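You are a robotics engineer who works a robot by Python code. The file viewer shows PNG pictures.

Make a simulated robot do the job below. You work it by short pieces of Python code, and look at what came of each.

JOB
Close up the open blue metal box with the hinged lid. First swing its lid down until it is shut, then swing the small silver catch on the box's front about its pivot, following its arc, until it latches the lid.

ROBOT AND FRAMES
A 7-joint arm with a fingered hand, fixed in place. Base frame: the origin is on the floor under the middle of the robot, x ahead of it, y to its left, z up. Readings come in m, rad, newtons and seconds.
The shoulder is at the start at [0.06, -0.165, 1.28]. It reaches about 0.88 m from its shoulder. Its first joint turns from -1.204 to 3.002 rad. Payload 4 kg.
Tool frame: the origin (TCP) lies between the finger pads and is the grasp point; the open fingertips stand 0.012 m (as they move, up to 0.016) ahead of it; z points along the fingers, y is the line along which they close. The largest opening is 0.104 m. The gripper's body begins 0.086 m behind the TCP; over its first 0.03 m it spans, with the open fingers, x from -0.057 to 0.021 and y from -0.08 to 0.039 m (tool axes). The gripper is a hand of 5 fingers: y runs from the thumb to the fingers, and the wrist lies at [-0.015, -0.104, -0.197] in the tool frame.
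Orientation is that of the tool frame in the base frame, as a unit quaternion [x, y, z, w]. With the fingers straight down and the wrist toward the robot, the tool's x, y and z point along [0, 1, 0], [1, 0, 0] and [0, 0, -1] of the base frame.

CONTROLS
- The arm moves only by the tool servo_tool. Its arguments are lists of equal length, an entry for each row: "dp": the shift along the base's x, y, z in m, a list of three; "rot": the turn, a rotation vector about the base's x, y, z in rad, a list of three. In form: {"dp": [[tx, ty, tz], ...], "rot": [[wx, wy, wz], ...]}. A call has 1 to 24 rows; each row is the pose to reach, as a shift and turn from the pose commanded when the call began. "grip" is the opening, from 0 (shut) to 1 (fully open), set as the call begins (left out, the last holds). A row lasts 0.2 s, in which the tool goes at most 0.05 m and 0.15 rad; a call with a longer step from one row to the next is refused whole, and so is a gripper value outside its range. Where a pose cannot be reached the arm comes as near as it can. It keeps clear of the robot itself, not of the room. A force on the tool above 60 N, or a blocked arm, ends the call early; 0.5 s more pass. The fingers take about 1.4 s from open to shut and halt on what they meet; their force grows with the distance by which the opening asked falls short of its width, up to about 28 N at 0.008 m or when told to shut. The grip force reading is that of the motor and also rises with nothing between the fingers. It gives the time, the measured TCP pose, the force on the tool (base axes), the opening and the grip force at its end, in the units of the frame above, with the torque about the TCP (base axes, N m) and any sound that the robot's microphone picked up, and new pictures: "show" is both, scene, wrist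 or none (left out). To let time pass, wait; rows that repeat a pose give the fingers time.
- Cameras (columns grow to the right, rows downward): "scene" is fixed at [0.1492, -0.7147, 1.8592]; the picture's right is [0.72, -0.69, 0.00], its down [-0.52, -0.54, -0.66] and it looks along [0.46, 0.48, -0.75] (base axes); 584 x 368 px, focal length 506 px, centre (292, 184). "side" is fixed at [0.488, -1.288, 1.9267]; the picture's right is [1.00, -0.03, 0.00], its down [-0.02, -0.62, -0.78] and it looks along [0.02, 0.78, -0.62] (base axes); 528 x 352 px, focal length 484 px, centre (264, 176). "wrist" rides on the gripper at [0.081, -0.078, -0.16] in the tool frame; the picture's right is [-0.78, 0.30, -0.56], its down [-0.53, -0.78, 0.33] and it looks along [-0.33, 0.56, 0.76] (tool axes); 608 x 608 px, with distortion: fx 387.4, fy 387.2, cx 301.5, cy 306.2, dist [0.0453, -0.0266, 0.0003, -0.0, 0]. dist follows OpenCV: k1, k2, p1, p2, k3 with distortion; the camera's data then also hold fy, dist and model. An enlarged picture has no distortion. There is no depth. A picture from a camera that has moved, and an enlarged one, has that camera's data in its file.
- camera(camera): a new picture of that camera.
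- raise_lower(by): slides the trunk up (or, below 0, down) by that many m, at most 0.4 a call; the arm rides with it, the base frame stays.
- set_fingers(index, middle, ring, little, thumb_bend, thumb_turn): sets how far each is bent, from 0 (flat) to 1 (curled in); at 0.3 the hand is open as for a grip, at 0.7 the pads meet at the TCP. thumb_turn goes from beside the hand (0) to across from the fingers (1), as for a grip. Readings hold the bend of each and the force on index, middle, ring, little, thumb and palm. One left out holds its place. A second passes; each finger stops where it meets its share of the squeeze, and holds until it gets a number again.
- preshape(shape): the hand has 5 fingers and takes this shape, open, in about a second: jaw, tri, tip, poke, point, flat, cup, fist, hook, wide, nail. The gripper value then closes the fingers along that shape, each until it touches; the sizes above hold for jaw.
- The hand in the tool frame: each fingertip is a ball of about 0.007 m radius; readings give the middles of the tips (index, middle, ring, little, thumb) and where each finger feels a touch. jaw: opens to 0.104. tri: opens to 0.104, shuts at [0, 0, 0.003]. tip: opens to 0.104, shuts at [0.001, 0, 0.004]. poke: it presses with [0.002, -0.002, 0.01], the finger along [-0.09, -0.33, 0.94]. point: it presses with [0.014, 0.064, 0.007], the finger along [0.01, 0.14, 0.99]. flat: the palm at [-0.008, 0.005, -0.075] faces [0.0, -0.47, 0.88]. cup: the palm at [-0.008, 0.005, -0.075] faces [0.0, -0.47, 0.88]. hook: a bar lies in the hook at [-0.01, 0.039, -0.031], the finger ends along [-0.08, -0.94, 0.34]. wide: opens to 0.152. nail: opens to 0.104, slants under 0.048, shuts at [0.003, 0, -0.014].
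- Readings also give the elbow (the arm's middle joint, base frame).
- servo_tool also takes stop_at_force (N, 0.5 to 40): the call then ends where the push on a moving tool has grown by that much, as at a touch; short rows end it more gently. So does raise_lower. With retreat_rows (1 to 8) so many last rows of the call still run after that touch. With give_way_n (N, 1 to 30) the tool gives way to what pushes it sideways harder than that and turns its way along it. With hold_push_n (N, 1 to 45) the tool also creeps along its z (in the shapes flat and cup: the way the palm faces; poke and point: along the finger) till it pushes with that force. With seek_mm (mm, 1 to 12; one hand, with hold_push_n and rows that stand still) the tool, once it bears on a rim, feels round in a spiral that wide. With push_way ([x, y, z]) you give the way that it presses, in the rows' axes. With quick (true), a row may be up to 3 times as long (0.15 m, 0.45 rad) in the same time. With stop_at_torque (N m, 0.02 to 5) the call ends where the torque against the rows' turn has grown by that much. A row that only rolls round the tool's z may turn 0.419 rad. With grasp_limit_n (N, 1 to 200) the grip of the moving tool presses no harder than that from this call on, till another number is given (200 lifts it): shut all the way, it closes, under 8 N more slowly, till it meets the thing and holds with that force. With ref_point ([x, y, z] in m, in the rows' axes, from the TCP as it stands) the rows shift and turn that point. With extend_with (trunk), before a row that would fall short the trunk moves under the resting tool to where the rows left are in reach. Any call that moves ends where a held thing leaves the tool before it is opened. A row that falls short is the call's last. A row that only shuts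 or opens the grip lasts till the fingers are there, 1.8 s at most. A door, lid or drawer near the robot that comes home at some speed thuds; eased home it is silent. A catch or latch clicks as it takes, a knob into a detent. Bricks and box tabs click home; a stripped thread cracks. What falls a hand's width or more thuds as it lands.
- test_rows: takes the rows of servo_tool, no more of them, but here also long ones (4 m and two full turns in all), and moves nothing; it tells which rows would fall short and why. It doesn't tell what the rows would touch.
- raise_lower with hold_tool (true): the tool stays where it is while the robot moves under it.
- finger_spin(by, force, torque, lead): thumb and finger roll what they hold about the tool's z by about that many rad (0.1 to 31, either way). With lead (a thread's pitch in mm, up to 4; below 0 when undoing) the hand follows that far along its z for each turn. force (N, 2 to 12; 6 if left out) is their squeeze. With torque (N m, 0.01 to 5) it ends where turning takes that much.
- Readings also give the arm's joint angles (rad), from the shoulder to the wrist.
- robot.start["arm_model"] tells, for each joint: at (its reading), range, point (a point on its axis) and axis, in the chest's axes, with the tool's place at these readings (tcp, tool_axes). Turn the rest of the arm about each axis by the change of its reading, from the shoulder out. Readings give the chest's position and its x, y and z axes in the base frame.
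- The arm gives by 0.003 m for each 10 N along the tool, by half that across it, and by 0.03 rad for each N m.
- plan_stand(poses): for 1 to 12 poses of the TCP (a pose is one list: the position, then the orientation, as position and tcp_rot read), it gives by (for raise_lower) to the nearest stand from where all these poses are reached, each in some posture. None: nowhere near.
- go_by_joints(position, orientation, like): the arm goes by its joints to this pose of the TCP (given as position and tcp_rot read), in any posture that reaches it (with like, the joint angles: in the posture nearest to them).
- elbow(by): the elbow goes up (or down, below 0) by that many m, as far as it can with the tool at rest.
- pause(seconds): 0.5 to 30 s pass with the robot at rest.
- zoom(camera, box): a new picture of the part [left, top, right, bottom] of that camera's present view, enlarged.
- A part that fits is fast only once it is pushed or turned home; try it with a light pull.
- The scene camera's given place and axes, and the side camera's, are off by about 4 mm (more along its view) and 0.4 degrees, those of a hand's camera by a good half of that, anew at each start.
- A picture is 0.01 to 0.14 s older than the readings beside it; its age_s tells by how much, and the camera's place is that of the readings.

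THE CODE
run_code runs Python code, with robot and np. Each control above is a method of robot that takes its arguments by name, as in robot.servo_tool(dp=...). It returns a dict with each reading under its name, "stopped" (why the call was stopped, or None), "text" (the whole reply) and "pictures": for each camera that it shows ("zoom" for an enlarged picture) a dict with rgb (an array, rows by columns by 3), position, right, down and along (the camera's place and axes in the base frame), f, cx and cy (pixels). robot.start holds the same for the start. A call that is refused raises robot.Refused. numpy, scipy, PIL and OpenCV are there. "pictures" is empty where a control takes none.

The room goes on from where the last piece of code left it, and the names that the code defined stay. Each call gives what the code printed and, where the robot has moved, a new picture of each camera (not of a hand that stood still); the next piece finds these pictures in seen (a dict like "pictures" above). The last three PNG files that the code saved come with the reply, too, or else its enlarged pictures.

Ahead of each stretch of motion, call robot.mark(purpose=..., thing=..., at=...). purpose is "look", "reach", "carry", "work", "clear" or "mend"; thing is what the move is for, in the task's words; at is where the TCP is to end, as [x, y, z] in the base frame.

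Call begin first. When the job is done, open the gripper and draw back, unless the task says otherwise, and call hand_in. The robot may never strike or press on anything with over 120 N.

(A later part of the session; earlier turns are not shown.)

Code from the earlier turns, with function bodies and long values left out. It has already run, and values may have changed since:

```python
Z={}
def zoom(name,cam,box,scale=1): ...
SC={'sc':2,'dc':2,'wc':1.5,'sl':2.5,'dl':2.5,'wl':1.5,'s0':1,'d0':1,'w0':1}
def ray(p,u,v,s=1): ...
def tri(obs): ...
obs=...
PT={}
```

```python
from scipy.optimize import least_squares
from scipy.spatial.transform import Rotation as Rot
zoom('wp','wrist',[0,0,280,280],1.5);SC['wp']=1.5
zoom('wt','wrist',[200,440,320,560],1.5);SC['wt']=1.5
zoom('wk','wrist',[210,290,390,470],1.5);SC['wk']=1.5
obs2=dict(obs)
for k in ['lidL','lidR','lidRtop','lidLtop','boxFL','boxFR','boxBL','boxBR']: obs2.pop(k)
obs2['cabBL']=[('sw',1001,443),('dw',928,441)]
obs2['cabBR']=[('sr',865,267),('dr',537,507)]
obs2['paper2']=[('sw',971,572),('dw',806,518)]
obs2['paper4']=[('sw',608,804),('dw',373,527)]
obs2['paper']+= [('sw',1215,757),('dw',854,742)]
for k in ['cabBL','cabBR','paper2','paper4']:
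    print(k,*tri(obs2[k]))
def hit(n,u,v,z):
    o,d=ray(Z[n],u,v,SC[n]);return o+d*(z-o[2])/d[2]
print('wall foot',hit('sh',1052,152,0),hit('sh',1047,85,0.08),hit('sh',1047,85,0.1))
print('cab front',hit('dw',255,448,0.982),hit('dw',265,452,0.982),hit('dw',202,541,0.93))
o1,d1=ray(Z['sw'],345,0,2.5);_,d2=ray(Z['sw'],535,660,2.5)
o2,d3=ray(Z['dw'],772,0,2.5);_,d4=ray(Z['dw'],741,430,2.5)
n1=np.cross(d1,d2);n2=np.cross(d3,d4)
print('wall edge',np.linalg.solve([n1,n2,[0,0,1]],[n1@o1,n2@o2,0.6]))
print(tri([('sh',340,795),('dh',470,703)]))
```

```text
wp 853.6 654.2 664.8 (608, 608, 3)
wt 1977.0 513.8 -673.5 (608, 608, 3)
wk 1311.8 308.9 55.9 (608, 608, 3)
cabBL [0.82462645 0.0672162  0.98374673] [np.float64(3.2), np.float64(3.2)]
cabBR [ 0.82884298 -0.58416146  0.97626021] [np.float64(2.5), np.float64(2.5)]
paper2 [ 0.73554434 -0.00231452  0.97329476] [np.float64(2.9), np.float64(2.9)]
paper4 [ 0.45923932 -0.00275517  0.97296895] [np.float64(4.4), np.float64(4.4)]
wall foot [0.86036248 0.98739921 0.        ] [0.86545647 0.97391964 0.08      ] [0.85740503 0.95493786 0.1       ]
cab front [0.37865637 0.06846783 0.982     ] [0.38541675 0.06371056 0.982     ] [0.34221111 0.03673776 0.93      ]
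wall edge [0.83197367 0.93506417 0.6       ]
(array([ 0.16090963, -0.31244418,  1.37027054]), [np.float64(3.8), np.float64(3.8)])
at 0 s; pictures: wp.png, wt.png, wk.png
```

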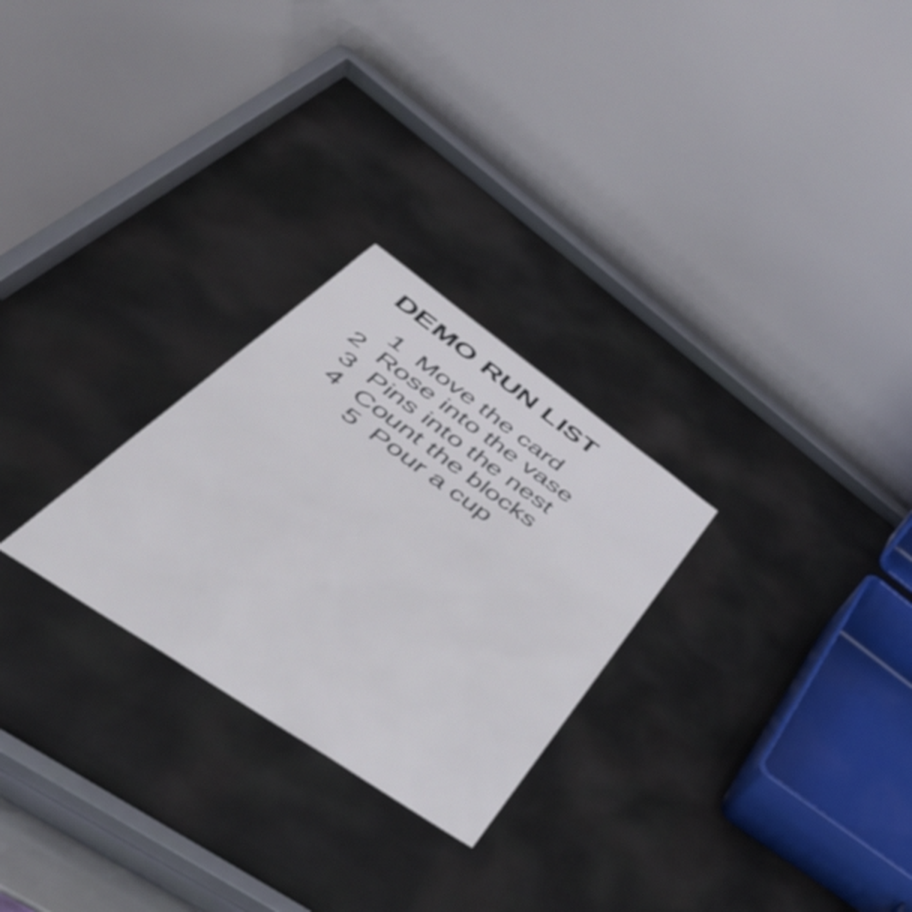

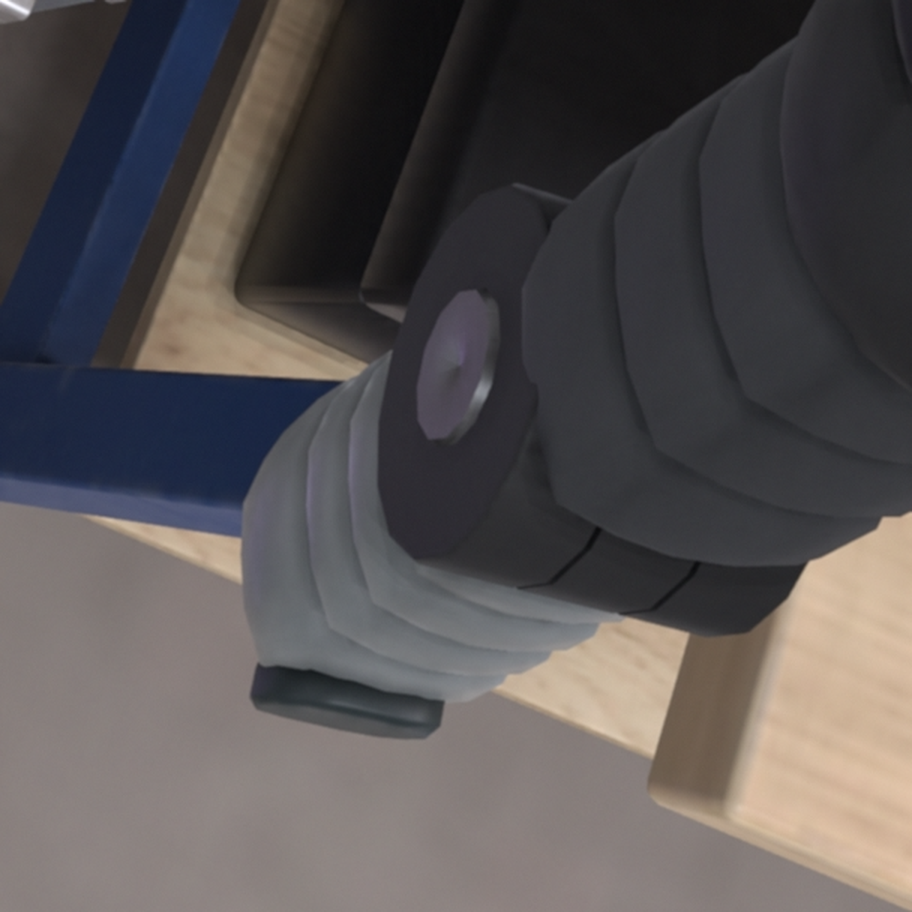

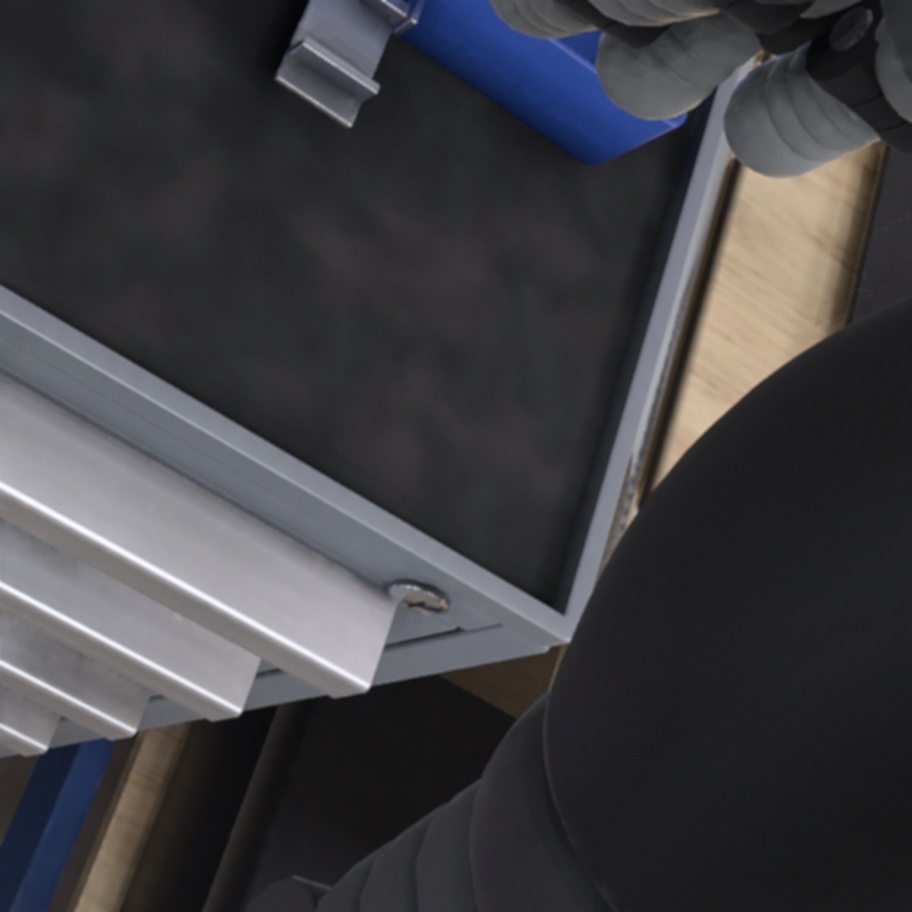

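```python
obs2['paper']=[('sl',162,399),('dl',448,316),('wp',718,511),('sw',1215,757),('dw',854,742)]
obs2['paper2']=[('sw',971,572),('dw',806,518),('wp',375,243)]
obs2['paper3']=[('s0',36,226),('dw',373,751),('wp',472,848)]
obs2['paper4']=[('sw',608,804),('dw',373,527),('wp',-3,546),('sh',1145,333)]
obs2['cabBL']=[('sw',1001,443),('dw',928,441),('wp',347,60)]
obs2['thumb']=[('sh',340,795),('dh',470,703)]
keys=list(obs2)
CAM={'s':0,'d':1,'w':2}
def corr(p,c):
    R=Rot.from_rotvec(c[3:]).as_matrix()
    q=dict(p);q['position']=p['position']+c[:3]
    for a in ['right','down','along']: q[a]=R@p[a]
    return q
def proj(p,x,s=1):
    d=np.array(x)-p['position'];zz=d@p['along']
    u=p['cx']+p['f']*(d@p['right'])/zz;v=p['cy']+p['f']*(d@p['down'])/zz
    return np.array([(u+.5)*s-.5,(v+.5)*s-.5])
thumb0=np.array([0.2216-0.0588,-0.3116-0.0004,1.3708-0.002])
def res(v):
    C=v[:18].reshape(3,6);X=dict(zip(keys,v[18:].reshape(-1,3)));r=[]
    for k in keys:
        for n,u,w in obs2[k]:
            p=corr(Z[n],C[CAM[n[0]]]);sg=2.0 if k!='thumb' else 6
            if k.startswith('lip') or k.endswith('w'): sg=4
            r+=list((proj(p,X[k],SC[n])-[u,w])/sg)
    for i in range(3):
        f=0.6 if i==2 else 1
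        r+=list(C[i,:3]/(0.003*f))+list(C[i,3:]/(0.005*f))
    r+=list((X['thumb']-thumb0)/0.001)
    for a,b in [('paper','paper2'),('paper','paper3'),('paper','paper4'),('h1','h4'),('cabBL','cabBR'),('brL','brR')]:
        r.append((X[a][2]-X[b][2])/0.0003)
    return np.array(r)
v0=np.r_[np.zeros(18),np.concatenate([tri(obs2[k])[0] for k in keys])]
sol=least_squares(res,v0)
CC=sol.x[:18].reshape(3,6);X=dict(zip(keys,sol.x[18:].reshape(-1,3)))
np.set_printoptions(precision=4,suppress=True,linewidth=150)
print(CC,sol.cost,len(sol.fun))
cov=np.linalg.inv(sol.jac.T@sol.jac);sd=np.sqrt(np.diag(cov))[18:].reshape(-1,3)
for k,s in zip(keys,sd):print(k,X[k],s)
ZC={n:corr(Z[n],CC[CAM[n[0]]]) for n in Z}
def tri2(obs):
    A=np.zeros((3,3));b=np.zeros(3);rs=[]
    for n,u,v in obs:
        o,d=ray(ZC[n],u,v,SC[n]);M=np.eye(3)-np.outer(d,d);A+=M;b+=M@o;rs.append((o,M))
    x=np.linalg.solve(A,b)
    return x,np.array([round(1000*np.linalg.norm(M@(x-o)),1) for o,M in rs])
for k in ['lidL','lidR','lidRtop','lidLtop','boxFL','boxFR','boxBL','boxBR']: print(k,*tri2(obs[k]))
def hit(n,u,v,val,ax=2):
    o,d=ray(ZC[n],u,v,SC[n]);return o+d*(val-o[ax])/d[ax]
print('wall foot',hit('sh',1052,152,0))
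o1,d1=ray(ZC['sw'],345,0,2.5);_,d2=ray(ZC['sw'],535,660,2.5)
o2,d3=ray(ZC['dw'],772,0,2.5);_,d4=ray(ZC['dw'],741,430,2.5)
n1=np.cross(d1,d2);n2=np.cross(d3,d4)
print('wall edge',np.linalg.solve([n1,n2,[0,0,1]],[n1@o1,n2@o2,0.6]))
```

```text
[[-0.0003 -0.0021  0.0002 -0.0011  0.001   0.0025]
 [ 0.0003  0.0006  0.0002  0.0002 -0.     -0.0044]
 [ 0.0014 -0.0007 -0.0009  0.0004 -0.0009  0.0005]] 14.408323044983762 161
tipL [ 0.501  -0.4058  0.9833] [0.0017 0.0018 0.0027]
tipR [ 0.501  -0.4371  0.9832] [0.0017 0.0018 0.0026]
hookL [ 0.5116 -0.4059  0.9943] [0.0017 0.0018 0.0026]
hookR [ 0.5114 -0.4372  0.9941] [0.0017 0.0018 0.0026]
brL [ 0.5451 -0.4034  0.9951] [0.0018 0.0019 0.0026]
brR [ 0.5451 -0.4397  0.9952] [0.0018 0.0018 0.0026]
brLw [ 0.5578 -0.4032  0.9951] [0.0019 0.0019 0.0027]
brRw [ 0.5578 -0.4393  0.9952] [0.0019 0.0019 0.0027]
h1 [ 0.726  -0.3319  1.0185] [0.0023 0.0023 0.0029]
h2 [ 0.7262 -0.3721  1.0183] [0.0023 0.0022 0.0029]
h3 [ 0.7259 -0.4719  1.0184] [0.0023 0.0021 0.0029]
h4 [ 0.726  -0.512   1.0185] [0.0023 0.002  0.0029]
lipL [ 0.7756 -0.3271  1.192 ] [0.0026 0.0023 0.0026]
lipR [ 0.7747 -0.5159  1.1913] [0.0025 0.0021 0.0026]
lipR0 [ 0.7716 -0.5169  1.1825] [0.0025 0.0021 0.0027]
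paper [ 0.7411 -0.21    0.9634] [0.0025 0.0027 0.0032]
paper2 [0.7418 0.0066 0.9634] [0.0028 0.0034 0.0032]
paper3 [ 0.4623 -0.2094  0.9634] [0.0019 0.0024 0.0032]
cabBL [0.8325 0.0788 0.9725] [0.0032 0.0039 0.0034]
cabBR [ 0.8319 -0.5838  0.9725] [0.0027 0.0022 0.0034]
paper4 [0.463  0.0068 0.9634] [0.0019 0.0031 0.0032]
thumb [ 0.1624 -0.3116  1.369 ] [0.0009 0.0009 0.0009]
lidL [ 0.7709 -0.3003  1.1769] [1.3 0.9 0.7]
lidR [ 0.7712 -0.5435  1.1768] [0.4 0.3 0.5]
lidRtop [ 0.7936 -0.5445  1.1735] [0.8 0.8]
lidLtop [ 0.7947 -0.3021  1.1731] [0.2 0.2]
boxFL [ 0.5595 -0.3013  1.0181] [1.1 1.1]
boxFR [ 0.5575 -0.5447  1.0172] [1.5 1.5]
boxBL [ 0.7226 -0.2994  1.015 ] [0.6 0.4 0.4]
boxBR [ 0.7222 -0.5438  1.0164] [0.6 0.6]
wall foot [0.8529 0.9827 0.    ]
wall edge [0.8513 0.9938 0.6   ]
at 0 s; pictures: none, as the robot has not moved
```

```python
H=np.array([0.726,0,1.0184]);th0=np.radians(105.8)
def er(t):return np.array([-np.cos(t),0,np.sin(t)])
def en(t):return np.array([np.sin(t),0,np.cos(t)])
def lidc(x,t=th0):return np.array([(x-H)@er(t),(x-H)@en(t)])
for uv in [(733,432),(745,411),(761,411),(750,434)]:print('lip',lidc(hit('dl',*uv,-0.516,1)))
for uv in [(748,503),(814,510),(565,803),(637,812)]:print('lid',lidc(hit('dl',*uv,-0.546,1)))
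for uv in [(548,385),(633,383),(546,440),(630,440)]:print('bracket',hit('dc',*uv,-0.4405,1))
for uv in [(246,433),(246,440),(315,382),(339,381),(315,424),(339,424)]:print('plate',hit('dc',*uv,-0.4375,1))
for uv in [(549,230),(585,228)]:print('block',hit('dc',*uv,-0.4058,1))
T0=np.array(robot.start['position']);R0=Rot.from_quat(robot.start['tcp_rot'])
def tool(x):return R0.inv().apply(x-T0)
print('thumb IP',tool(tri2([('sh',362,722),('dh',472,641)])[0]))
print('ring PIP',tool(tri2([('sh',978,391),('dh',860,607)])[0]))
print('mid PIP',tool(tri2([('sh',972,305),('dh',912,580)])[0]))
print('little PIP',tool(tri2([('sh',932,481),('dh',775,622)])[0]))
print('little DIP',tool(tri2([('sh',1004,499),('dh',833,680)])[0]))
print('ring DIP',tool(hit('dh',903,706,-0.3116-0.035,1)))
print('ring MCP',tool(hit('dh',742,468,-0.3116-0.03,1)))
print('thumb MCP',tool(hit('dh',497,505,-0.3116,1)))
print(robot.start['text'])
```

```text
lip [0.1686 0.0001]
lip [ 0.1787 -0.    ]
lip [0.1801 0.0053]
lip [0.1692 0.0062]
lid [0.1646 0.0002]
lid [0.1669 0.0233]
lid [ 0.0064 -0.0003]
lid [0.0079 0.0275]
bracket [ 0.5451 -0.4405  0.9956]
bracket [ 0.5576 -0.4405  0.9956]
bracket [ 0.545  -0.4405  0.9837]
bracket [ 0.5574 -0.4405  0.9833]
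plate [ 0.501  -0.4375  0.9834]
plate [ 0.501  -0.4375  0.9819]
plate [ 0.5112 -0.4375  0.9941]
plate [ 0.5147 -0.4375  0.9942]
plate [ 0.5111 -0.4375  0.985 ]
plate [ 0.5147 -0.4375  0.9849]
block [ 0.5471 -0.4058  0.9914]
block [ 0.5525 -0.4058  0.9917]
thumb IP [-0.0081 -0.0517 -0.021 ]
ring PIP [-0.0386  0.0543 -0.0456]
mid PIP [-0.02    0.0645 -0.0433]
little PIP [-0.0535  0.0369 -0.0503]
little DIP [-0.0514  0.048  -0.0329]
ring DIP [-0.035   0.0599 -0.0152]
ring MCP [-0.0298  0.029  -0.0788]
thumb MCP [ 0.0002 -0.0412 -0.0544]
t: 0.0
position: [0.2216, -0.3116, 1.3708]
tcp_rot: [0.707, 0.707, 0.001, -0.001]
ft_force: [1.4, -0.3, 0.0]
torque: [-0.01, -0.02, 0.01]
opening: 0.1033
finger_force: 0.0
shape: jaw
bend: [0.3, 0.3, 0.3, 0.3, 0.3, 0.97]
finger forces: [0.0, 0.0, 0.0, 0.0, 0.0, 0.0]
fingertips: [[0.005, 0.0579, 0.0032], [-0.0113, 0.0598, 0.0035], [-0.0284, 0.0594, 0.0002], [-0.0429, 0.0572, -0.0203], [-0.0004, -0.0588, 0.002]]
joint angles: [1.178, 2.014, -0.052, 2.206, -0.953, 1.728, -2.592]
elbow: [-0.0685, -0.471, 1.3537]
trunk travel left (down, up): [-0.775, 0.135]
chest position: [-0.001, -0.0047, 1.2805]
chest axes: [[1.0, -0.0004, 0.0001], [0.0004, 1.0, 0.0036], [-0.0002, -0.0036, 1.0]]
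at 0 s; pictures: none, as the robot has not moved
```

```python
Rdown=Rot.from_matrix(np.array([[0,1,0],[1,0,0],[0,0,-1]],float).T)
def Rphi(deg):return Rot.from_rotvec([0,-np.radians(deg),0])*Rdown
cmd={'p':T0.copy(),'R':R0}
def rows(poses):
    return dict(dp=[(np.array(p)-cmd['p']).tolist() for p,R in poses],rot=[(R*cmd['R'].inv()).as_rotvec().tolist() for p,R in poses])
def go(poses,**k):
    global last
    r=robot.servo_tool(**rows(poses),**k);last=r
    if r['stopped']: cmd['p']=np.array(r['position']);cmd['R']=Rot.from_quat(r['tcp_rot'])
    else: cmd['p']=np.array(poses[-1][0]);cmd['R']=poses[-1][1]
    print(r['text']);return r
YG=-0.39
key=[([0.5,-0.35,1.31],Rphi(9)),([0.778,YG,1.225],Rphi(18)),([0.783,YG,1.152],Rphi(18)),([0.70,YG,1.175],Rphi(25)),([0.61,YG,1.13],Rphi(40)),([0.56,YG,1.03],Rphi(55)),([0.53,-0.4215,1.02],Rphi(55)),([0.57,-0.4215,1.08],Rphi(55))]
print(robot.test_rows(**rows(key))['text'])
```

```text
would fall short: row 2, 3, 5, 6, 7, 8 (row 2: joint 1, 7 at its end (1 is at the shoulder); short by 0.013 m and 0.0 rad; another posture of the arm reaches the last pose; with extend_with the robot looks for a place from which the rows are in reach)
fingertips at the last pose, as now bent (base frame): [[0.606, -0.415, 1.126], [0.608, -0.432, 1.127], [0.604, -0.449, 1.129], [0.588, -0.463, 1.138], [0.538, -0.421, 1.031]]
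at 0 s; pictures: scene, wrist, side
```

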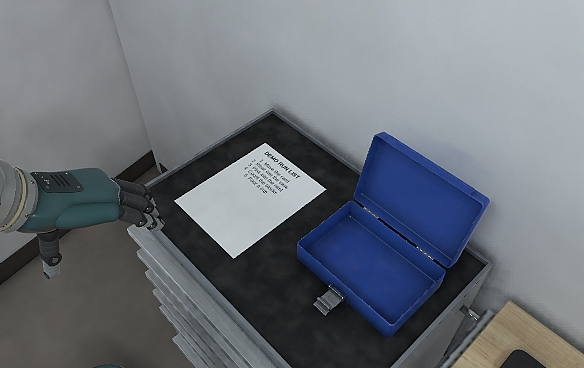

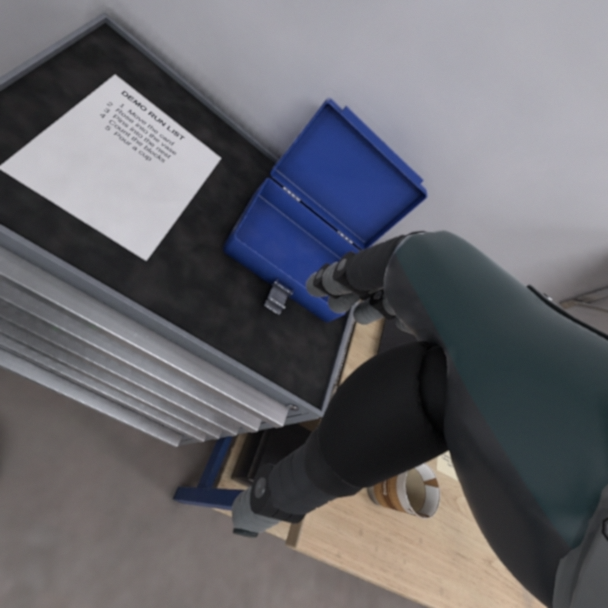

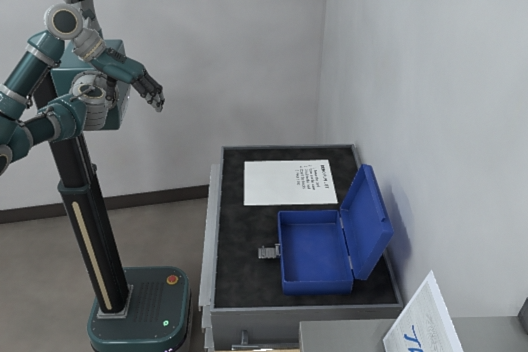

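```python
am=robot.start['arm_model']
q0=np.array(am['at']);RG=np.array(am['range']);AP=np.array(am['point']);AA=np.array(am['axis']);AA/=np.linalg.norm(AA,axis=1)[:,None]
Cp=np.array(robot.start['chest position']);Cr=np.array(robot.start['chest axes']).T
TA=Rot.from_matrix(np.array(am['tool_axes']).T).as_matrix();TP=np.array(am['tcp'])
def fk(q,dz=0,pts=False):
    R=np.eye(3);t=np.zeros(3);P=[]
    for i in range(7):
        P.append(Cp+Cr@(R@AP[i]+t)+[0,0,dz])
        Ri=Rot.from_rotvec(AA[i]*(q[i]-q0[i])).as_matrix()
        t=R@(AP[i]-Ri@AP[i])+t;R=R@Ri
    p=Cp+Cr@(R@TP+t)+[0,0,dz];Rt=Rot.from_matrix(Cr@R@TA)
    return (p,Rt,np.array(P)) if pts else (p,Rt)
print(fk(q0)[0],fk(q0)[1].as_quat())
def ik(p,R,qs,dz=0,w=0.003,bounded=True):
    def f(q):
        a,b=fk(q,dz);return np.r_[(a-p)*3,(b*R.inv()).as_rotvec(),w*(q-qs)]
    kw=dict(bounds=(RG[:,0],RG[:,1])) if bounded else {}
    s=least_squares(f,np.clip(qs,RG[:,0]+1e-3,RG[:,1]-1e-3) if bounded else qs,**kw)
    return s.x,np.linalg.norm(s.fun[:6])
rng=np.random.default_rng(0)
for p,R in [key[2],key[5]]:
    S=[]
    for i in range(60):
        q,e=ik(np.array(p),R,rng.uniform(RG[:,0],RG[:,1]),w=0.001)
        if e<2e-3:S.append(q)
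    S.sort(key=lambda q:(np.sign(q[5]),q[2]))
    print(p)
    for q in S:print(q.round(2),'elb',fk(q,pts=True)[2][3].round(2),'margin',np.minimum(q-RG[:,0],RG[:,1]-q).min().round(2))
```

```text
[ 0.221  -0.3076  1.3721] [ 0.7074  0.7068 -0.0013  0.0011]
[0.783, -0.39, 1.152]
[ 1.81  0.8  -2.01  0.89  1.81 -0.52  0.07] elb [ 0.3  -0.4   1.33] margin 0.56
[ 1.8   0.81 -1.97  0.89  1.78 -0.53  0.08] elb [ 0.3  -0.4   1.33] margin 0.6
[ 1.68  0.83 -1.7   0.89  1.58 -0.62  0.09] elb [ 0.3 -0.4  1.3] margin 0.85
[ 1.64  0.83 -1.61  0.89  1.52 -0.65  0.09] elb [ 0.3 -0.4  1.3] margin 0.85
[ 1.46  0.81 -1.22  0.89  1.29 -0.77  0.06] elb [ 0.31 -0.4   1.26] margin 0.85
[ 1.32  0.75 -0.86  0.89  1.08 -0.89 -0.  ] elb [ 0.31 -0.39  1.23] margin 0.85
[ 1.25  0.7  -0.66  0.89  0.95 -0.95 -0.05] elb [ 0.32 -0.38  1.21] margin 0.85
[ 1.18  0.6  -0.36  0.89  0.75 -1.05 -0.15] elb [ 0.33 -0.35  1.19] margin 0.85
[ 1.17  0.56 -0.26  0.89  0.68 -1.08 -0.19] elb [ 0.33 -0.34  1.18] margin 0.85
[ 1.15  0.42  0.05  0.89  0.45 -1.15 -0.33] elb [ 0.35 -0.31  1.17] margin 0.82
[ 1.15  0.4   0.11  0.89  0.4  -1.17 -0.35] elb [ 0.35 -0.3   1.17] margin 0.8
[ 1.16  0.33  0.24  0.89  0.29 -1.19 -0.42] elb [ 0.36 -0.28  1.17] margin 0.73
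[ 1.19  0.26  0.4   0.89  0.15 -1.21 -0.51] elb [ 0.37 -0.26  1.18] margin 0.66
[-1.1   2.51  0.46  0.89  2.69 -0.32 -0.32] elb [ 0.32 -0.36  1.39] margin 0.05
[-1.13  2.47  0.57  0.89  2.48 -0.34 -0.2 ] elb [ 0.31 -0.37  1.38] margin 0.02
[-1.15  2.44  0.64  0.89  2.36 -0.36 -0.13] elb [ 0.31 -0.37  1.37] margin 0.0
[-1.15  2.44  0.64  0.89  2.36 -0.36 -0.13] elb [ 0.31 -0.37  1.37] margin 0.0
[ 1.86  0.04  2.13  0.89 -1.24 -0.8  -1.26] elb [ 0.39 -0.2   1.37] margin 0.44
[ 1.89  0.06  2.22  0.89 -1.31 -0.76 -1.28] elb [ 0.38 -0.2   1.38] margin 0.35
[ 1.91  0.08  2.26  0.89 -1.35 -0.74 -1.29] elb [ 0.38 -0.21  1.38] margin 0.31
[ 2.01  0.19  2.57  0.89 -1.65 -0.58 -1.31] elb [ 0.37 -0.24  1.41] margin 0.0
[ 2.01  0.68 -2.57  0.89 -0.67  0.34  2.95] elb [ 0.31 -0.37  1.38] margin 0.0
[ 2.01  0.68 -2.57  0.89 -0.67  0.34  2.95] elb [ 0.31 -0.37  1.38] margin 0.0
[ 2.01  0.68 -2.57  0.89 -0.67  0.34  2.95] elb [ 0.31 -0.37  1.38] margin 0.0
[ 1.99  0.69 -2.5   0.89 -0.77  0.36  3.  ] elb [ 0.31 -0.37  1.38] margin 0.0
[ 1.99  0.69 -2.5   0.89 -0.77  0.36  3.  ] elb [ 0.31 -0.37  1.38] margin 0.0
[ 1.19  0.61 -0.39  0.89 -2.37  1.04  3.  ] elb [ 0.33 -0.35  1.19] margin 0.0
[ 1.15  0.41  0.08  0.89 -2.72  1.16  2.8 ] elb [ 0.35 -0.3   1.17] margin 0.14
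[ 1.15  0.37  0.15  0.89 -2.78  1.18  2.76] elb [ 0.36 -0.29  1.17] margin 0.08
[ 1.16  0.33  0.25  0.89 -2.86  1.19  2.71] elb [ 0.36 -0.28  1.17] margin 0.0
[ 1.16  0.33  0.25  0.89 -2.86  1.19  2.71] elb [ 0.36 -0.28  1.17] margin 0.0
[-1.08  2.57  0.3   0.89 -0.11  0.3   2.61] elb [ 0.32 -0.35  1.4 ] margin 0.0
[-1.13  2.47  0.58  0.89 -0.68  0.34  2.95] elb [ 0.31 -0.37  1.38] margin 0.02
[-1.15  2.45  0.64  0.89 -0.77  0.36  3.  ] elb [ 0.31 -0.37  1.38] margin 0.0
[ 1.53 -0.02  1.38  0.89  2.49  1.09  2.13] elb [ 0.4  -0.18  1.27] margin 0.37
[ 1.6  -0.03  1.52  0.89  2.39  1.05  2.08] elb [ 0.4  -0.18  1.29] margin 0.37
[ 1.64 -0.03  1.62  0.89  2.31  1.01  2.04] elb [ 0.4  -0.18  1.3 ] margin 0.37
[ 1.69 -0.02  1.73  0.89  2.22  0.97  2.  ] elb [ 0.4  -0.18  1.32] margin 0.38
[1.81 0.01 2.   0.89 2.01 0.86 1.91] elb [ 0.39 -0.19  1.35] margin 0.41
[1.92 0.09 2.29 0.89 1.76 0.72 1.85] elb [ 0.38 -0.21  1.38] margin 0.27
[1.93 0.1  2.33 0.89 1.73 0.7  1.84] elb [ 0.38 -0.21  1.39] margin 0.24
[2.   0.17 2.52 0.89 1.53 0.61 1.83] elb [ 0.37 -0.23  1.4 ] margin 0.04
[2.   0.17 2.53 0.89 1.53 0.6  1.83] elb [ 0.37 -0.23  1.4 ] margin 0.04
[2.01 0.19 2.57 0.89 1.49 0.58 1.84] elb [ 0.37 -0.24  1.41] margin 0.0
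[2.01 0.19 2.57 0.89 1.49 0.58 1.84] elb [ 0.37 -0.24  1.41] margin 0.0
[0.56, -0.39, 1.03]
[ 1.8   1.41 -2.57  1.85 -1.13 -0.9   2.68] elb [ 0.13 -0.5   1.28] margin 0.0
[ 1.8   1.41 -2.57  1.85 -1.13 -0.9   2.68] elb [ 0.13 -0.5   1.28] margin 0.0
[ 0.94  1.48 -1.62  1.85 -1.17 -0.79  2.61] elb [ 0.1  -0.5   1.25] margin 0.39
[ 0.58  1.47 -1.23  1.85 -1.18 -0.75  2.59] elb [ 0.09 -0.5   1.24] margin 0.41
[-0.26  0.81  0.19  1.85 -0.38 -0.08  1.21] elb [ 0.02 -0.41  1.05] margin 0.67
[-0.26  0.79  0.2   1.85 -0.18 -0.07  0.99] elb [ 0.02 -0.41  1.05] margin 0.67
[-0.25  0.77  0.21  1.85  0.15 -0.07  0.65] elb [ 0.02 -0.4   1.04] margin 0.67
[-0.25  0.76  0.21  1.85  0.22 -0.07  0.57] elb [ 0.02 -0.4   1.04] margin 0.67
[-0.25  0.76  0.22  1.85  0.29 -0.07  0.49] elb [ 0.02 -0.4   1.04] margin 0.67
[-0.24  0.74  0.23  1.85  0.51 -0.08  0.26] elb [ 0.02 -0.4   1.04] margin 0.67
[-0.24  0.74  0.23  1.85  0.53 -0.08  0.24] elb [ 0.02 -0.4   1.03] margin 0.67
[-0.24  0.72  0.24  1.85  0.68 -0.09  0.07] elb [ 0.02 -0.39  1.03] margin 0.67
[-0.23  0.72  0.24  1.85  0.69 -0.09  0.07] elb [ 0.02 -0.39  1.03] margin 0.67
[-0.23  0.72  0.25  1.85  0.74 -0.1   0.01] elb [ 0.02 -0.39  1.03] margin 0.67
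[-0.23  0.71  0.25  1.85  0.74 -0.1   0.01] elb [ 0.02 -0.39  1.03] margin 0.67
[-0.22  0.69  0.26  1.85  0.9  -0.12 -0.17] elb [ 0.02 -0.39  1.02] margin 0.67
[ 0.35 -0.13  0.98  1.85  1.04 -1.1  -1.2 ] elb [ 0.19 -0.14  0.97] margin 0.27
[ 0.45 -0.19  1.09  1.85  0.98 -1.2  -1.27] elb [ 0.22 -0.12  0.98] margin 0.21
[ 1.37 -0.17  2.08  1.85  0.3  -1.8  -2.02] elb [ 0.39 -0.12  1.2 ] margin 0.21
[ 1.8   1.41 -2.57  1.85  2.01  0.9  -0.46] elb [ 0.13 -0.5   1.28] margin 0.0
[ 1.33  1.47 -2.04  1.85  1.98  0.83 -0.51] elb [ 0.11 -0.5   1.26] margin 0.52
[ 1.22  1.47 -1.91  1.85  1.98  0.81 -0.52] elb [ 0.11 -0.5   1.26] margin 0.65
[ 0.74  1.48 -1.4   1.85  1.96  0.77 -0.55] elb [ 0.1  -0.5   1.24] margin 0.67
[ 0.65  1.47 -1.3   1.85  1.96  0.76 -0.55] elb [ 0.09 -0.5   1.24] margin 0.67
[ 0.53  1.47 -1.18  1.85  1.96  0.75 -0.56] elb [ 0.09 -0.5   1.24] margin 0.67
[ 0.2   1.44 -0.81  1.85  1.94  0.7  -0.58] elb [ 0.08 -0.5   1.23] margin 0.67
[ 0.15  1.44 -0.75  1.85  1.94  0.7  -0.59] elb [ 0.08 -0.5   1.22] margin 0.67
[-1.13  2.47 -0.27  1.85  2.42  1.55  0.03] elb [ 0.3  -0.38  1.38] margin 0.02
[-0.27  1.23 -0.16  1.85  1.9   0.47 -0.74] elb [ 0.05 -0.48  1.16] margin 0.67
[-0.28  1.22 -0.13  1.85  1.9   0.45 -0.75] elb [ 0.04 -0.48  1.16] margin 0.67
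[-0.28  0.88  0.14  1.85  2.2   0.13 -1.32] elb [ 0.02 -0.43  1.07] margin 0.66
[-0.28  0.87  0.15  1.85  2.28  0.11 -1.41] elb [ 0.02 -0.43  1.07] margin 0.58
[-0.27  0.83  0.17  1.85  2.49  0.09 -1.64] elb [ 0.02 -0.42  1.06] margin 0.37
[-0.25  0.76  0.22  1.85 -2.86  0.07 -2.64] elb [ 0.02 -0.4   1.04] margin 0.0
[-0.25  0.76  0.22  1.85 -2.86  0.08 -2.64] elb [ 0.02 -0.4   1.04] margin 0.0
[-0.24  0.73  0.24  1.85 -2.52  0.09 -3.  ] elb [ 0.02 -0.4   1.03] margin 0.0
[-0.24  0.73  0.24  1.85 -2.52  0.09 -3.  ] elb [ 0.02 -0.4   1.03] margin 0.0
[-0.24  0.73  0.24  1.85 -2.52  0.09 -3.  ] elb [ 0.02 -0.4   1.03] margin 0.0
[-0.24  0.73  0.24  1.85 -2.52  0.09 -3.  ] elb [ 0.02 -0.4   1.03] margin 0.0
[-0.24  0.73  0.24  1.85 -2.52  0.09 -3.  ] elb [ 0.02 -0.4   1.03] margin 0.0
[-0.24  0.73  0.24  1.85 -2.52  0.09 -3.  ] elb [ 0.02 -0.4   1.03] margin 0.0
[-0.24  0.73  0.24  1.85 -2.52  0.09 -3.  ] elb [ 0.02 -0.4   1.03] margin 0.0
[-0.24  0.73  0.24  1.85 -2.52  0.09 -3.  ] elb [ 0.02 -0.4   1.03] margin 0.0
[-0.04  0.3   0.52  1.85 -1.91  0.53  2.3 ] elb [ 0.06 -0.28  0.96] margin 0.67
[ 0.24 -0.05  0.86  1.85 -2.04  0.97  2.03] elb [ 0.15 -0.16  0.95] margin 0.36
[ 0.94 -0.29  1.62  1.85 -2.46  1.58  1.52] elb [ 0.33 -0.09  1.08] margin 0.11
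at 0 s; pictures: none, as the robot has not moved
```

```python
def Rh(phi,psi=0,rho=0):return Rphi(phi)*Rot.from_rotvec([0,np.radians(psi),0])*Rot.from_rotvec([0,0,np.radians(rho)])
import itertools,time
t=time.time()
for psi,rho in itertools.product([0,15,30],[0,15,30]):
    kk=[(key[0][0],Rh(9,psi/2,rho/2)),(key[1][0],Rh(18,psi/2,rho)),(key[2][0],Rh(18,psi/2,rho)),(key[3][0],Rh(25,psi*.7,rho)),(key[4][0],Rh(40,psi,rho)),(key[5][0],Rh(55,psi,rho)),(key[6][0],Rh(55,psi,rho)),(key[7][0],Rh(55,psi,rho))]
    print(psi,rho,robot.test_rows(**rows(kk))['text'].split('\n')[0][:200])
for tgt,ph in [([0.778,YG,1.225],18),([0.68,-0.38,1.28],15),([0.55,-0.36,1.30],15)]:
  for seed in [[1.4,0.8,-1.1,0.89,1.2,-0.8,0.05],[1.2,0.6,-0.4,0.89,0.75,-1.05,-0.15],[1.8,0.8,-1.9,0.89,1.8,-0.5,0.05]]:
    qt,e=ik(np.array(tgt),Rphi(ph),np.array(seed));print(tgt,qt.round(2),e)
    Ps=np.array([fk(q0+(qt-q0)*s)[0] for s in np.linspace(0,1,11)])
    Rs=[fk(q0+(qt-q0)*s)[1] for s in np.linspace(0,1,41)]
    u=(Ps[-1]-Ps[0]);u/=np.linalg.norm(u)
    print(' dev',np.linalg.norm(np.cross(Ps-Ps[0],u),axis=1).max().round(3),'len',np.linalg.norm(np.diff(Ps,axis=0),axis=1).sum().round(2),'turn',sum((a*b.inv()).magnitude() for a,b in zip(Rs[1:],Rs)).round(2),'max x',Ps[:,0].max().round(3))
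print(time.time()-t)
```

```text
0 0 would fall short: row 2, 3, 5, 6, 7, 8 (row 2: joint 1, 7 at its end (1 is at the shoulder); short by 0.013 m and 0.0 rad; another posture of the arm reaches the last pose; with extend_with the robot 
0 15 would fall short: row 5, 6, 7, 8 (row 5: joint 1, 5 at its end (1 is at the shoulder); short by 0.022 m and 0.07 rad; another posture of the arm reaches the last pose; with extend_with the robot looks
0 30 would fall short: row 5, 6, 7, 8 (row 5: joint 1, 5 at its end (1 is at the shoulder); short by 0.017 m and 0.052 rad; another posture of the arm reaches the last pose; with extend_with the robot look
15 0 would fall short: row 2, 3, 4 (row 2: joint 1, 7 at its end (1 is at the shoulder); short by 0.05 m and 0.017 rad; another posture of the arm reaches the last pose; with extend_with the robot looks fo
15 15 every row is in reach
15 30 would fall short: row 6, 7, 8 (row 6: joint 1, 5 at its end (1 is at the shoulder); short by 0.111 m and 0.262 rad; another posture of the arm reaches the last pose; with extend_with the robot looks f
30 0 would fall short: row 2, 3, 4, 5, 6, 7, 8 (row 2: joint 1, 7 at its end (1 is at the shoulder); short by 0.095 m and 0.052 rad; another posture of the arm reaches the last pose; with extend_with the r
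30 15 would fall short: row 6, 7, 8 (row 6: joint 7 at its end (1 is at the shoulder); short by 0.1 m and 0.262 rad; another posture of the arm reaches the last pose; with extend_with the robot looks for a 
30 30 every row is in reach
[0.778, -0.39, 1.225] [ 1.54  0.78 -1.08  0.86  1.22 -0.94  0.02] 3.7329118417227994e-06
Traceback (most recent call last):
  File "code12", line 14, in <module>
    print(' dev',np.linalg.norm(np.cross(Ps-Ps[0],u),axis=1).max().round(3),'len',np.linalg.norm(np.diff(Ps,axis=0),axis=1).sum().round(2),'turn',sum((a*b.inv()).magnitude() for a,b in zip(Rs[1:],Rs)).round(2),'max x',Ps[:,0].max().round(3))
                                                                                                                                                  ^^^^^^^^^^^^^^^^^^^^^^^^^^^^^^^^^^^^^^^^^^^^^^^^^^^^^^^^^^^^
AttributeError: 'float' object has no attribute 'round'
at 0 s; pictures: scene, wrist, side
```

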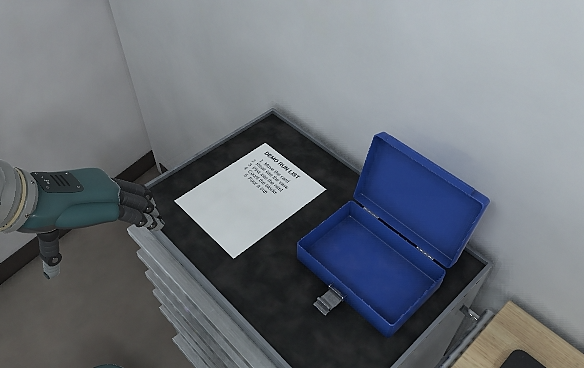

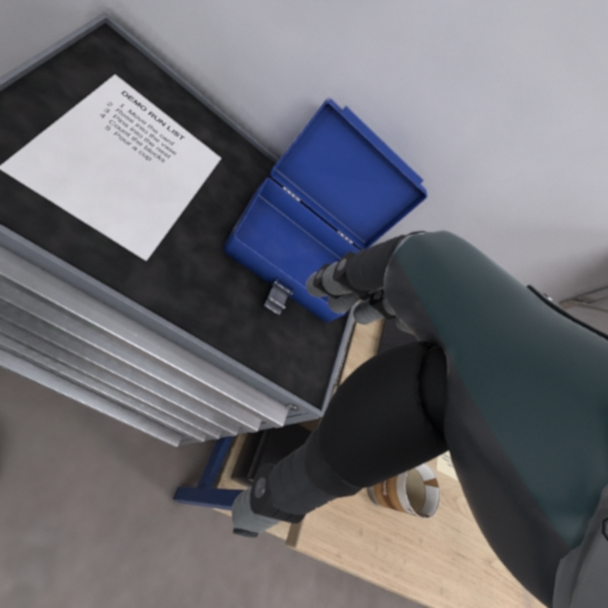

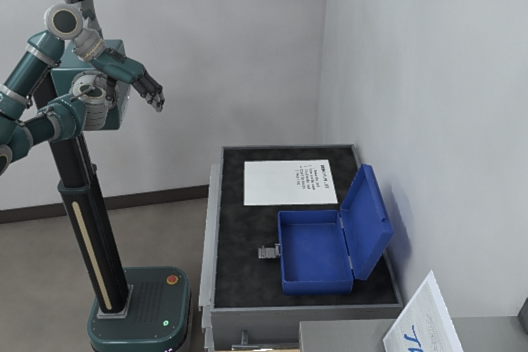

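```python
for tgt,ph in [([0.778,YG,1.225],18),([0.68,-0.38,1.28],15),([0.55,-0.36,1.30],15)]:
  for seed in [[1.4,0.8,-1.1,0.89,1.2,-0.8,0.05],[1.2,0.6,-0.4,0.89,0.75,-1.05,-0.15],[1.8,0.8,-1.9,0.89,1.8,-0.5,0.05],[1.2,0.26,0.4,0.89,0.15,-1.2,-0.5]]:
    qt,e=ik(np.array(tgt),Rphi(ph),np.array(seed));print(tgt,qt.round(2),round(e,4))
    Ps=np.array([fk(q0+(qt-q0)*s)[0] for s in np.linspace(0,1,11)])
    Rs=[fk(q0+(qt-q0)*s)[1] for s in np.linspace(0,1,41)]
    u=(Ps[-1]-Ps[0]);u/=np.linalg.norm(u)
    print(' dev',np.linalg.norm(np.cross(Ps-Ps[0],u),axis=1).max().round(3),'len',np.linalg.norm(np.diff(Ps,axis=0),axis=1).sum().round(2),'turn',round(sum((a*b.inv()).magnitude() for a,b in zip(Rs[1:],Rs)),2),'max x',Ps[:,0].max().round(3),'mid',Ps[5])
print(robot.plan_stand(poses=[list(p)+R.as_quat().tolist() for p,R in key])['text'])
```

```text
[0.778, -0.39, 1.225] [ 1.54  0.78 -1.08  0.86  1.22 -0.94  0.02] 0.0
 dev 0.386 len 1.21 turn 6.33 max x 0.78 mid [ 0.4722 -0.4366  1.6895]
[0.778, -0.39, 1.225] [ 1.33  0.6  -0.4   0.86  0.76 -1.16 -0.14] 0.0
 dev 0.449 len 1.38 turn 6.38 max x 0.778 mid [ 0.4031 -0.4637  1.7463]
[0.778, -0.39, 1.225] [ 1.9   0.8  -1.93  0.86  1.78 -0.67  0.05] 0.0
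 dev 0.322 len 1.06 turn 6.32 max x 0.79 mid [ 0.5352 -0.4009  1.6167]
[0.778, -0.39, 1.225] [ 1.32  0.28  0.36  0.86  0.12 -1.31 -0.47] 0.0
 dev 0.506 len 1.62 turn 6.45 max x 0.778 mid [ 0.2726 -0.5163  1.7885]
[0.68, -0.38, 1.28] [ 1.58  1.02 -1.06  1.31  1.22 -1.19  0.24] 0.0
 dev 0.366 len 1.12 turn 6.37 max x 0.69 mid [ 0.4206 -0.3819  1.7013]
[0.68, -0.38, 1.28] [ 1.24  0.77 -0.35  1.31  0.83 -1.48  0.06] 0.0
 dev 0.416 len 1.27 turn 6.41 max x 0.68 mid [ 0.3694 -0.4008  1.751 ]
[0.68, -0.38, 1.28] [ 2.15  1.04 -1.95  1.31  1.57 -0.89  0.3 ] 0.0
 dev 0.317 len 0.99 turn 6.38 max x 0.703 mid [ 0.4636 -0.3547  1.6459]
[0.68, -0.38, 1.28] [ 1.25  0.27  0.37  1.31  0.12 -1.73 -0.42] 0.0
 dev 0.467 len 1.51 turn 6.47 max x 0.68 mid [ 0.2433 -0.4537  1.7901]
[0.55, -0.36, 1.3] [ 1.56  1.33 -0.98  1.81  1.31 -1.32  0.45] 0.0
 dev 0.339 len 1.02 turn 6.38 max x 0.573 mid [ 0.3648 -0.3067  1.6875]
[0.55, -0.36, 1.3] [ 1.03  1.01 -0.17  1.81  1.03 -1.68  0.3 ] 0.0
 dev 0.377 len 1.14 turn 6.41 max x 0.57 mid [ 0.3333 -0.3131  1.7334]
[0.55, -0.36, 1.3] [ 2.2   1.37 -1.73  1.81  1.4  -1.17  0.48] 0.0
 dev 0.317 len 0.95 turn 6.39 max x 0.578 mid [ 0.3757 -0.3153  1.6628]
[0.55, -0.36, 1.3] [ 1.04  0.59  0.19  1.81  0.61 -2.01 -0.02] 0.0
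 dev 0.405 len 1.28 turn 6.46 max x 0.56 mid [ 0.2719 -0.3533  1.7658]
by: 0.0
at 0 s; pictures: scene, wrist, side
```

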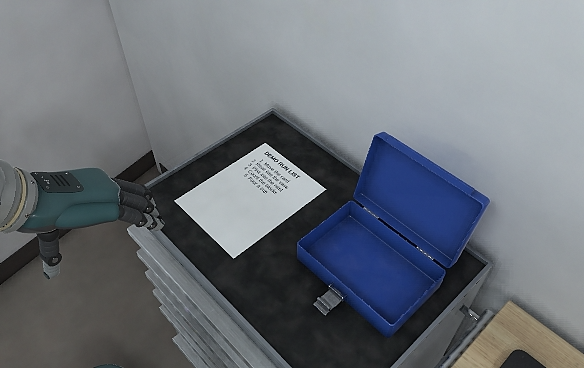

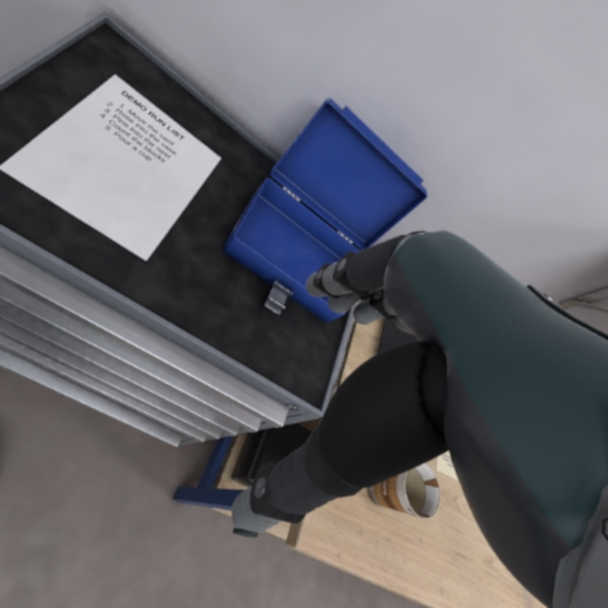

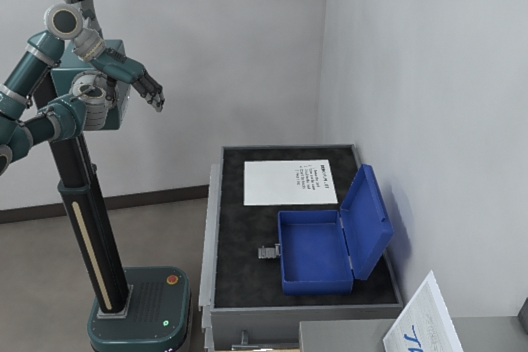

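```python
def rotm(a,t):
    K=np.array([[0,-a[2],a[1]],[a[2],0,-a[0]],[-a[1],a[0],0]]);return np.eye(3)+np.sin(t)*K+(1-np.cos(t))*K@K
def fkj(q,dz=0):
    R=np.eye(3);t=np.zeros(3);P=[];A=[]
    for i in range(7):
        P.append(Cr@(R@AP[i]+t));A.append(Cr@R@AA[i])
        Ri=rotm(AA[i],q[i]-q0[i]);t=R@(AP[i]-Ri@AP[i])+t;R=R@Ri
    p=Cr@(R@TP+t);P=np.array(P);A=np.array(A)
    J=np.vstack([np.cross(A,p-P).T,A.T])
    return p+Cp+[0,0,dz],Cr@R@TA,J,P+Cp+[0,0,dz]
def track(keys,dz=0,n=8,q=None):
    q=q0.copy() if q is None else q.copy();p0,Rm,_,_=fkj(q,dz);Ra=Rot.from_matrix(Rm);out=[]
    for p1,R1 in keys:
        p1=np.array(p1);rv=(R1*Ra.inv()).as_rotvec();worst=9;we=0
        for s in np.linspace(0,1,n+1)[1:]:
            pt=p0+(p1-p0)*s;Rt=(Rot.from_rotvec(rv*s)*Ra).as_matrix()
            for it in range(5):
                p,Rm,J,P=fkj(q,dz);E=Rt@Rm.T
                e=np.r_[pt-p,0.5*np.array([E[2,1]-E[1,2],E[0,2]-E[2,0],E[1,0]-E[0,1]])]
                Jp=J.T@np.linalg.inv(J@J.T+1e-5*np.eye(6))
                g=np.exp(-(q-RG[:,0])/0.2)-np.exp(-(RG[:,1]-q)/0.2)
                d=(np.eye(7)-Jp@J)@g*0.4*(it<3);d*=min(1,0.06/(np.abs(d).max()+1e-9))
                dq=Jp@e;dq*=min(1,0.3/(np.abs(dq).max()+1e-9))
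                q=q+dq+d
            worst=min(worst,np.minimum(q-RG[:,0],RG[:,1]-q).min())
        out.append((q.copy(),worst,P[3]));p0=p1;Ra=R1
    return out
def mk(a,b,psi1,psi2,rho1,rho2):
    f=lambda s:Rh(a+(b-a)*s,psi1+(psi2-psi1)*s,rho1+(rho2-rho1)*s)
    return [(key[0][0],Rh(a/2,psi1/2,rho1/2)),(key[1][0],f(0)),(key[2][0],f(0)),(key[3][0],f(.25)),(key[4][0],f(.6)),(key[5][0],f(1)),(key[6][0],f(1)),(key[7][0],f(1))]
t=time.time();R_=[]
for dz,b,psi1,psi2,rho1,rho2 in itertools.product([0,-0.2],[40,52],[-30,-15,0],[-30,-15,0,20],[0,15],[0,20]):
    o=track(mk(15,b,psi1,psi2,rho1,rho2),dz,n=4)
    R_.append((min(w for _,w,_ in o),dz,b,psi1,psi2,rho1,rho2,o))
R_.sort(key=lambda r:-r[0])
for dz in [0,-0.2]:
    for r in [r for r in R_ if r[1]==dz][:14]:print(round(r[0],2),r[1:7],r[7][2][0].round(2),r[7][6][0].round(2))
print(time.time()-t)
```

```text
-0.16 (0, 52, -30, -30, 15, 20) [-1.17  2.59  0.7   1.05 -2.18  0.8  -1.99] [-1.25  2.66 -0.11  1.98 -3.02  1.78 -0.05]
-0.17 (0, 40, 0, 20, 0, 0) [-1.28  2.4   0.99  0.82 -1.14  0.55 -3.16] [-0.75  1.47  0.24  1.66 -2.31 -0.36 -2.34]
-0.18 (0, 40, -30, -30, 15, 20) [-1.17  2.59  0.7   1.05 -2.18  0.8  -1.99] [-1.1   2.61 -0.11  2.04 -3.04  1.56 -0.26]
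-0.18 (0, 40, -30, -30, 0, 20) [-1.15  2.56  0.68  1.03 -2.    0.63 -2.37] [-1.1   2.61 -0.11  2.04 -3.04  1.56 -0.26]
-0.18 (0, 40, -15, -30, 15, 20) [-1.13  2.53  0.66  1.01 -1.84  0.59 -2.16] [-1.1   2.61 -0.11  2.04 -3.04  1.56 -0.26]
-0.2 (0, 52, -30, -30, 0, 20) [-1.15  2.56  0.68  1.03 -2.    0.63 -2.37] [-1.25  2.66 -0.11  1.98 -3.02  1.78 -0.05]
-0.21 (0, 40, -15, -30, 0, 20) [-1.13  2.51  0.65  0.96 -1.5   0.46 -2.7 ] [-1.1   2.61 -0.11  2.04 -3.04  1.56 -0.26]
-0.21 (0, 40, 0, -30, 15, 20) [-1.14  2.49  0.65  0.91 -1.25  0.46 -2.6 ] [-1.1   2.61 -0.11  2.04 -3.04  1.56 -0.26]
-0.22 (0, 52, -15, -30, 15, 20) [-1.13  2.53  0.66  1.01 -1.84  0.59 -2.16] [-1.25  2.65 -0.1   1.98 -3.03  1.78 -0.06]
-0.27 (0, 40, 0, -30, 0, 20) [-1.28  2.4   0.99  0.82 -1.14  0.55 -3.16] [-1.1   2.61 -0.11  2.04 -3.04  1.56 -0.26]
-0.31 (0, 52, -15, -30, 0, 20) [-1.13  2.51  0.65  0.96 -1.5   0.46 -2.7 ] [-1.25  2.67 -0.12  1.98 -3.01  1.78 -0.04]
-0.33 (0, 52, 0, -30, 15, 20) [-1.14  2.49  0.65  0.91 -1.25  0.46 -2.6 ] [-1.25  2.67 -0.12  1.98 -3.01  1.78 -0.03]
-0.35 (0, 52, -30, -30, 15, 0) [-1.17  2.59  0.7   1.05 -2.18  0.8  -1.99] [-1.25  2.77 -0.3   1.99 -3.16  1.74 -0.14]
-0.38 (0, 40, -30, -30, 15, 0) [-1.17  2.59  0.7   1.05 -2.18  0.8  -1.99] [-1.08  2.73 -0.31  2.05 -3.24  1.47 -0.31]
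-0.18 (-0.2, 40, -30, -30, 15, 0) [-1.05  2.62  1.06  0.78 -1.98  1.01 -2.58] [-0.39  1.47  0.47  2.24 -2.93  1.07 -2.2 ]
-0.18 (-0.2, 40, -30, -30, 15, 20) [-1.05  2.62  1.06  0.78 -1.98  1.01 -2.58] [-0.26  2.17 -0.07  2.25 -2.97  1.27 -1.08]
-0.18 (-0.2, 40, -30, -15, 15, 0) [-1.05  2.62  1.06  0.78 -1.98  1.01 -2.58] [-0.41  1.3   0.65  2.16 -2.59  0.83 -2.46]
-0.18 (-0.2, 40, -30, -15, 15, 20) [-1.05  2.62  1.06  0.78 -1.98  1.01 -2.58] [-0.4   1.41  0.54  2.22 -2.84  1.06 -1.88]
-0.18 (-0.2, 40, -30, 0, 15, 0) [-1.05  2.62  1.06  0.78 -1.98  1.01 -2.58] [-0.56  1.27  0.84  2.04 -2.13  0.62 -2.71]
-0.18 (-0.2, 40, -30, 0, 15, 20) [-1.05  2.62  1.06  0.78 -1.98  1.01 -2.58] [-0.42  1.28  0.69  2.13 -2.49  0.84 -2.13]
-0.18 (-0.2, 40, -30, 20, 15, 20) [-1.05  2.62  1.06  0.78 -1.98  1.01 -2.58] [-0.48  1.24  0.79  1.94 -1.84  0.64 -2.54]
-0.18 (-0.2, 52, -30, 0, 15, 0) [-1.05  2.62  1.06  0.78 -1.98  1.01 -2.58] [-0.55  1.16  0.76  2.08 -2.4   0.39 -2.58]
-0.18 (-0.2, 52, -30, 0, 15, 20) [-1.05  2.62  1.06  0.78 -1.98  1.01 -2.58] [-0.18  0.95  0.56  2.17 -2.65  0.76 -2.3 ]
-0.18 (-0.2, 52, -30, 20, 15, 20) [-1.05  2.62  1.06  0.78 -1.98  1.01 -2.58] [-0.7   1.21  0.86  1.97 -1.94  0.28 -2.49]
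-0.22 (-0.2, 52, -30, -30, 15, 20) [-1.05  2.62  1.06  0.78 -1.98  1.01 -2.58] [-0.47  2.55 -0.24  2.27 -3.08  1.45 -0.43]
-0.26 (-0.2, 40, -30, -30, 0, 0) [-1.03  2.61  1.02  0.72 -1.73  0.92 -2.98] [-0.39  1.47  0.48  2.24 -2.93  1.07 -2.2 ]
-0.26 (-0.2, 40, -30, -30, 0, 20) [-1.03  2.61  1.02  0.72 -1.73  0.92 -2.98] [-0.26  2.16 -0.07  2.25 -2.97  1.27 -1.09]
-0.26 (-0.2, 40, -30, -15, 0, 0) [-1.03  2.61  1.02  0.72 -1.73  0.92 -2.98] [-0.39  1.29  0.64  2.16 -2.58  0.84 -2.47]
21.51036500930786
at 0 s; pictures: none, as the robot has not moved
```

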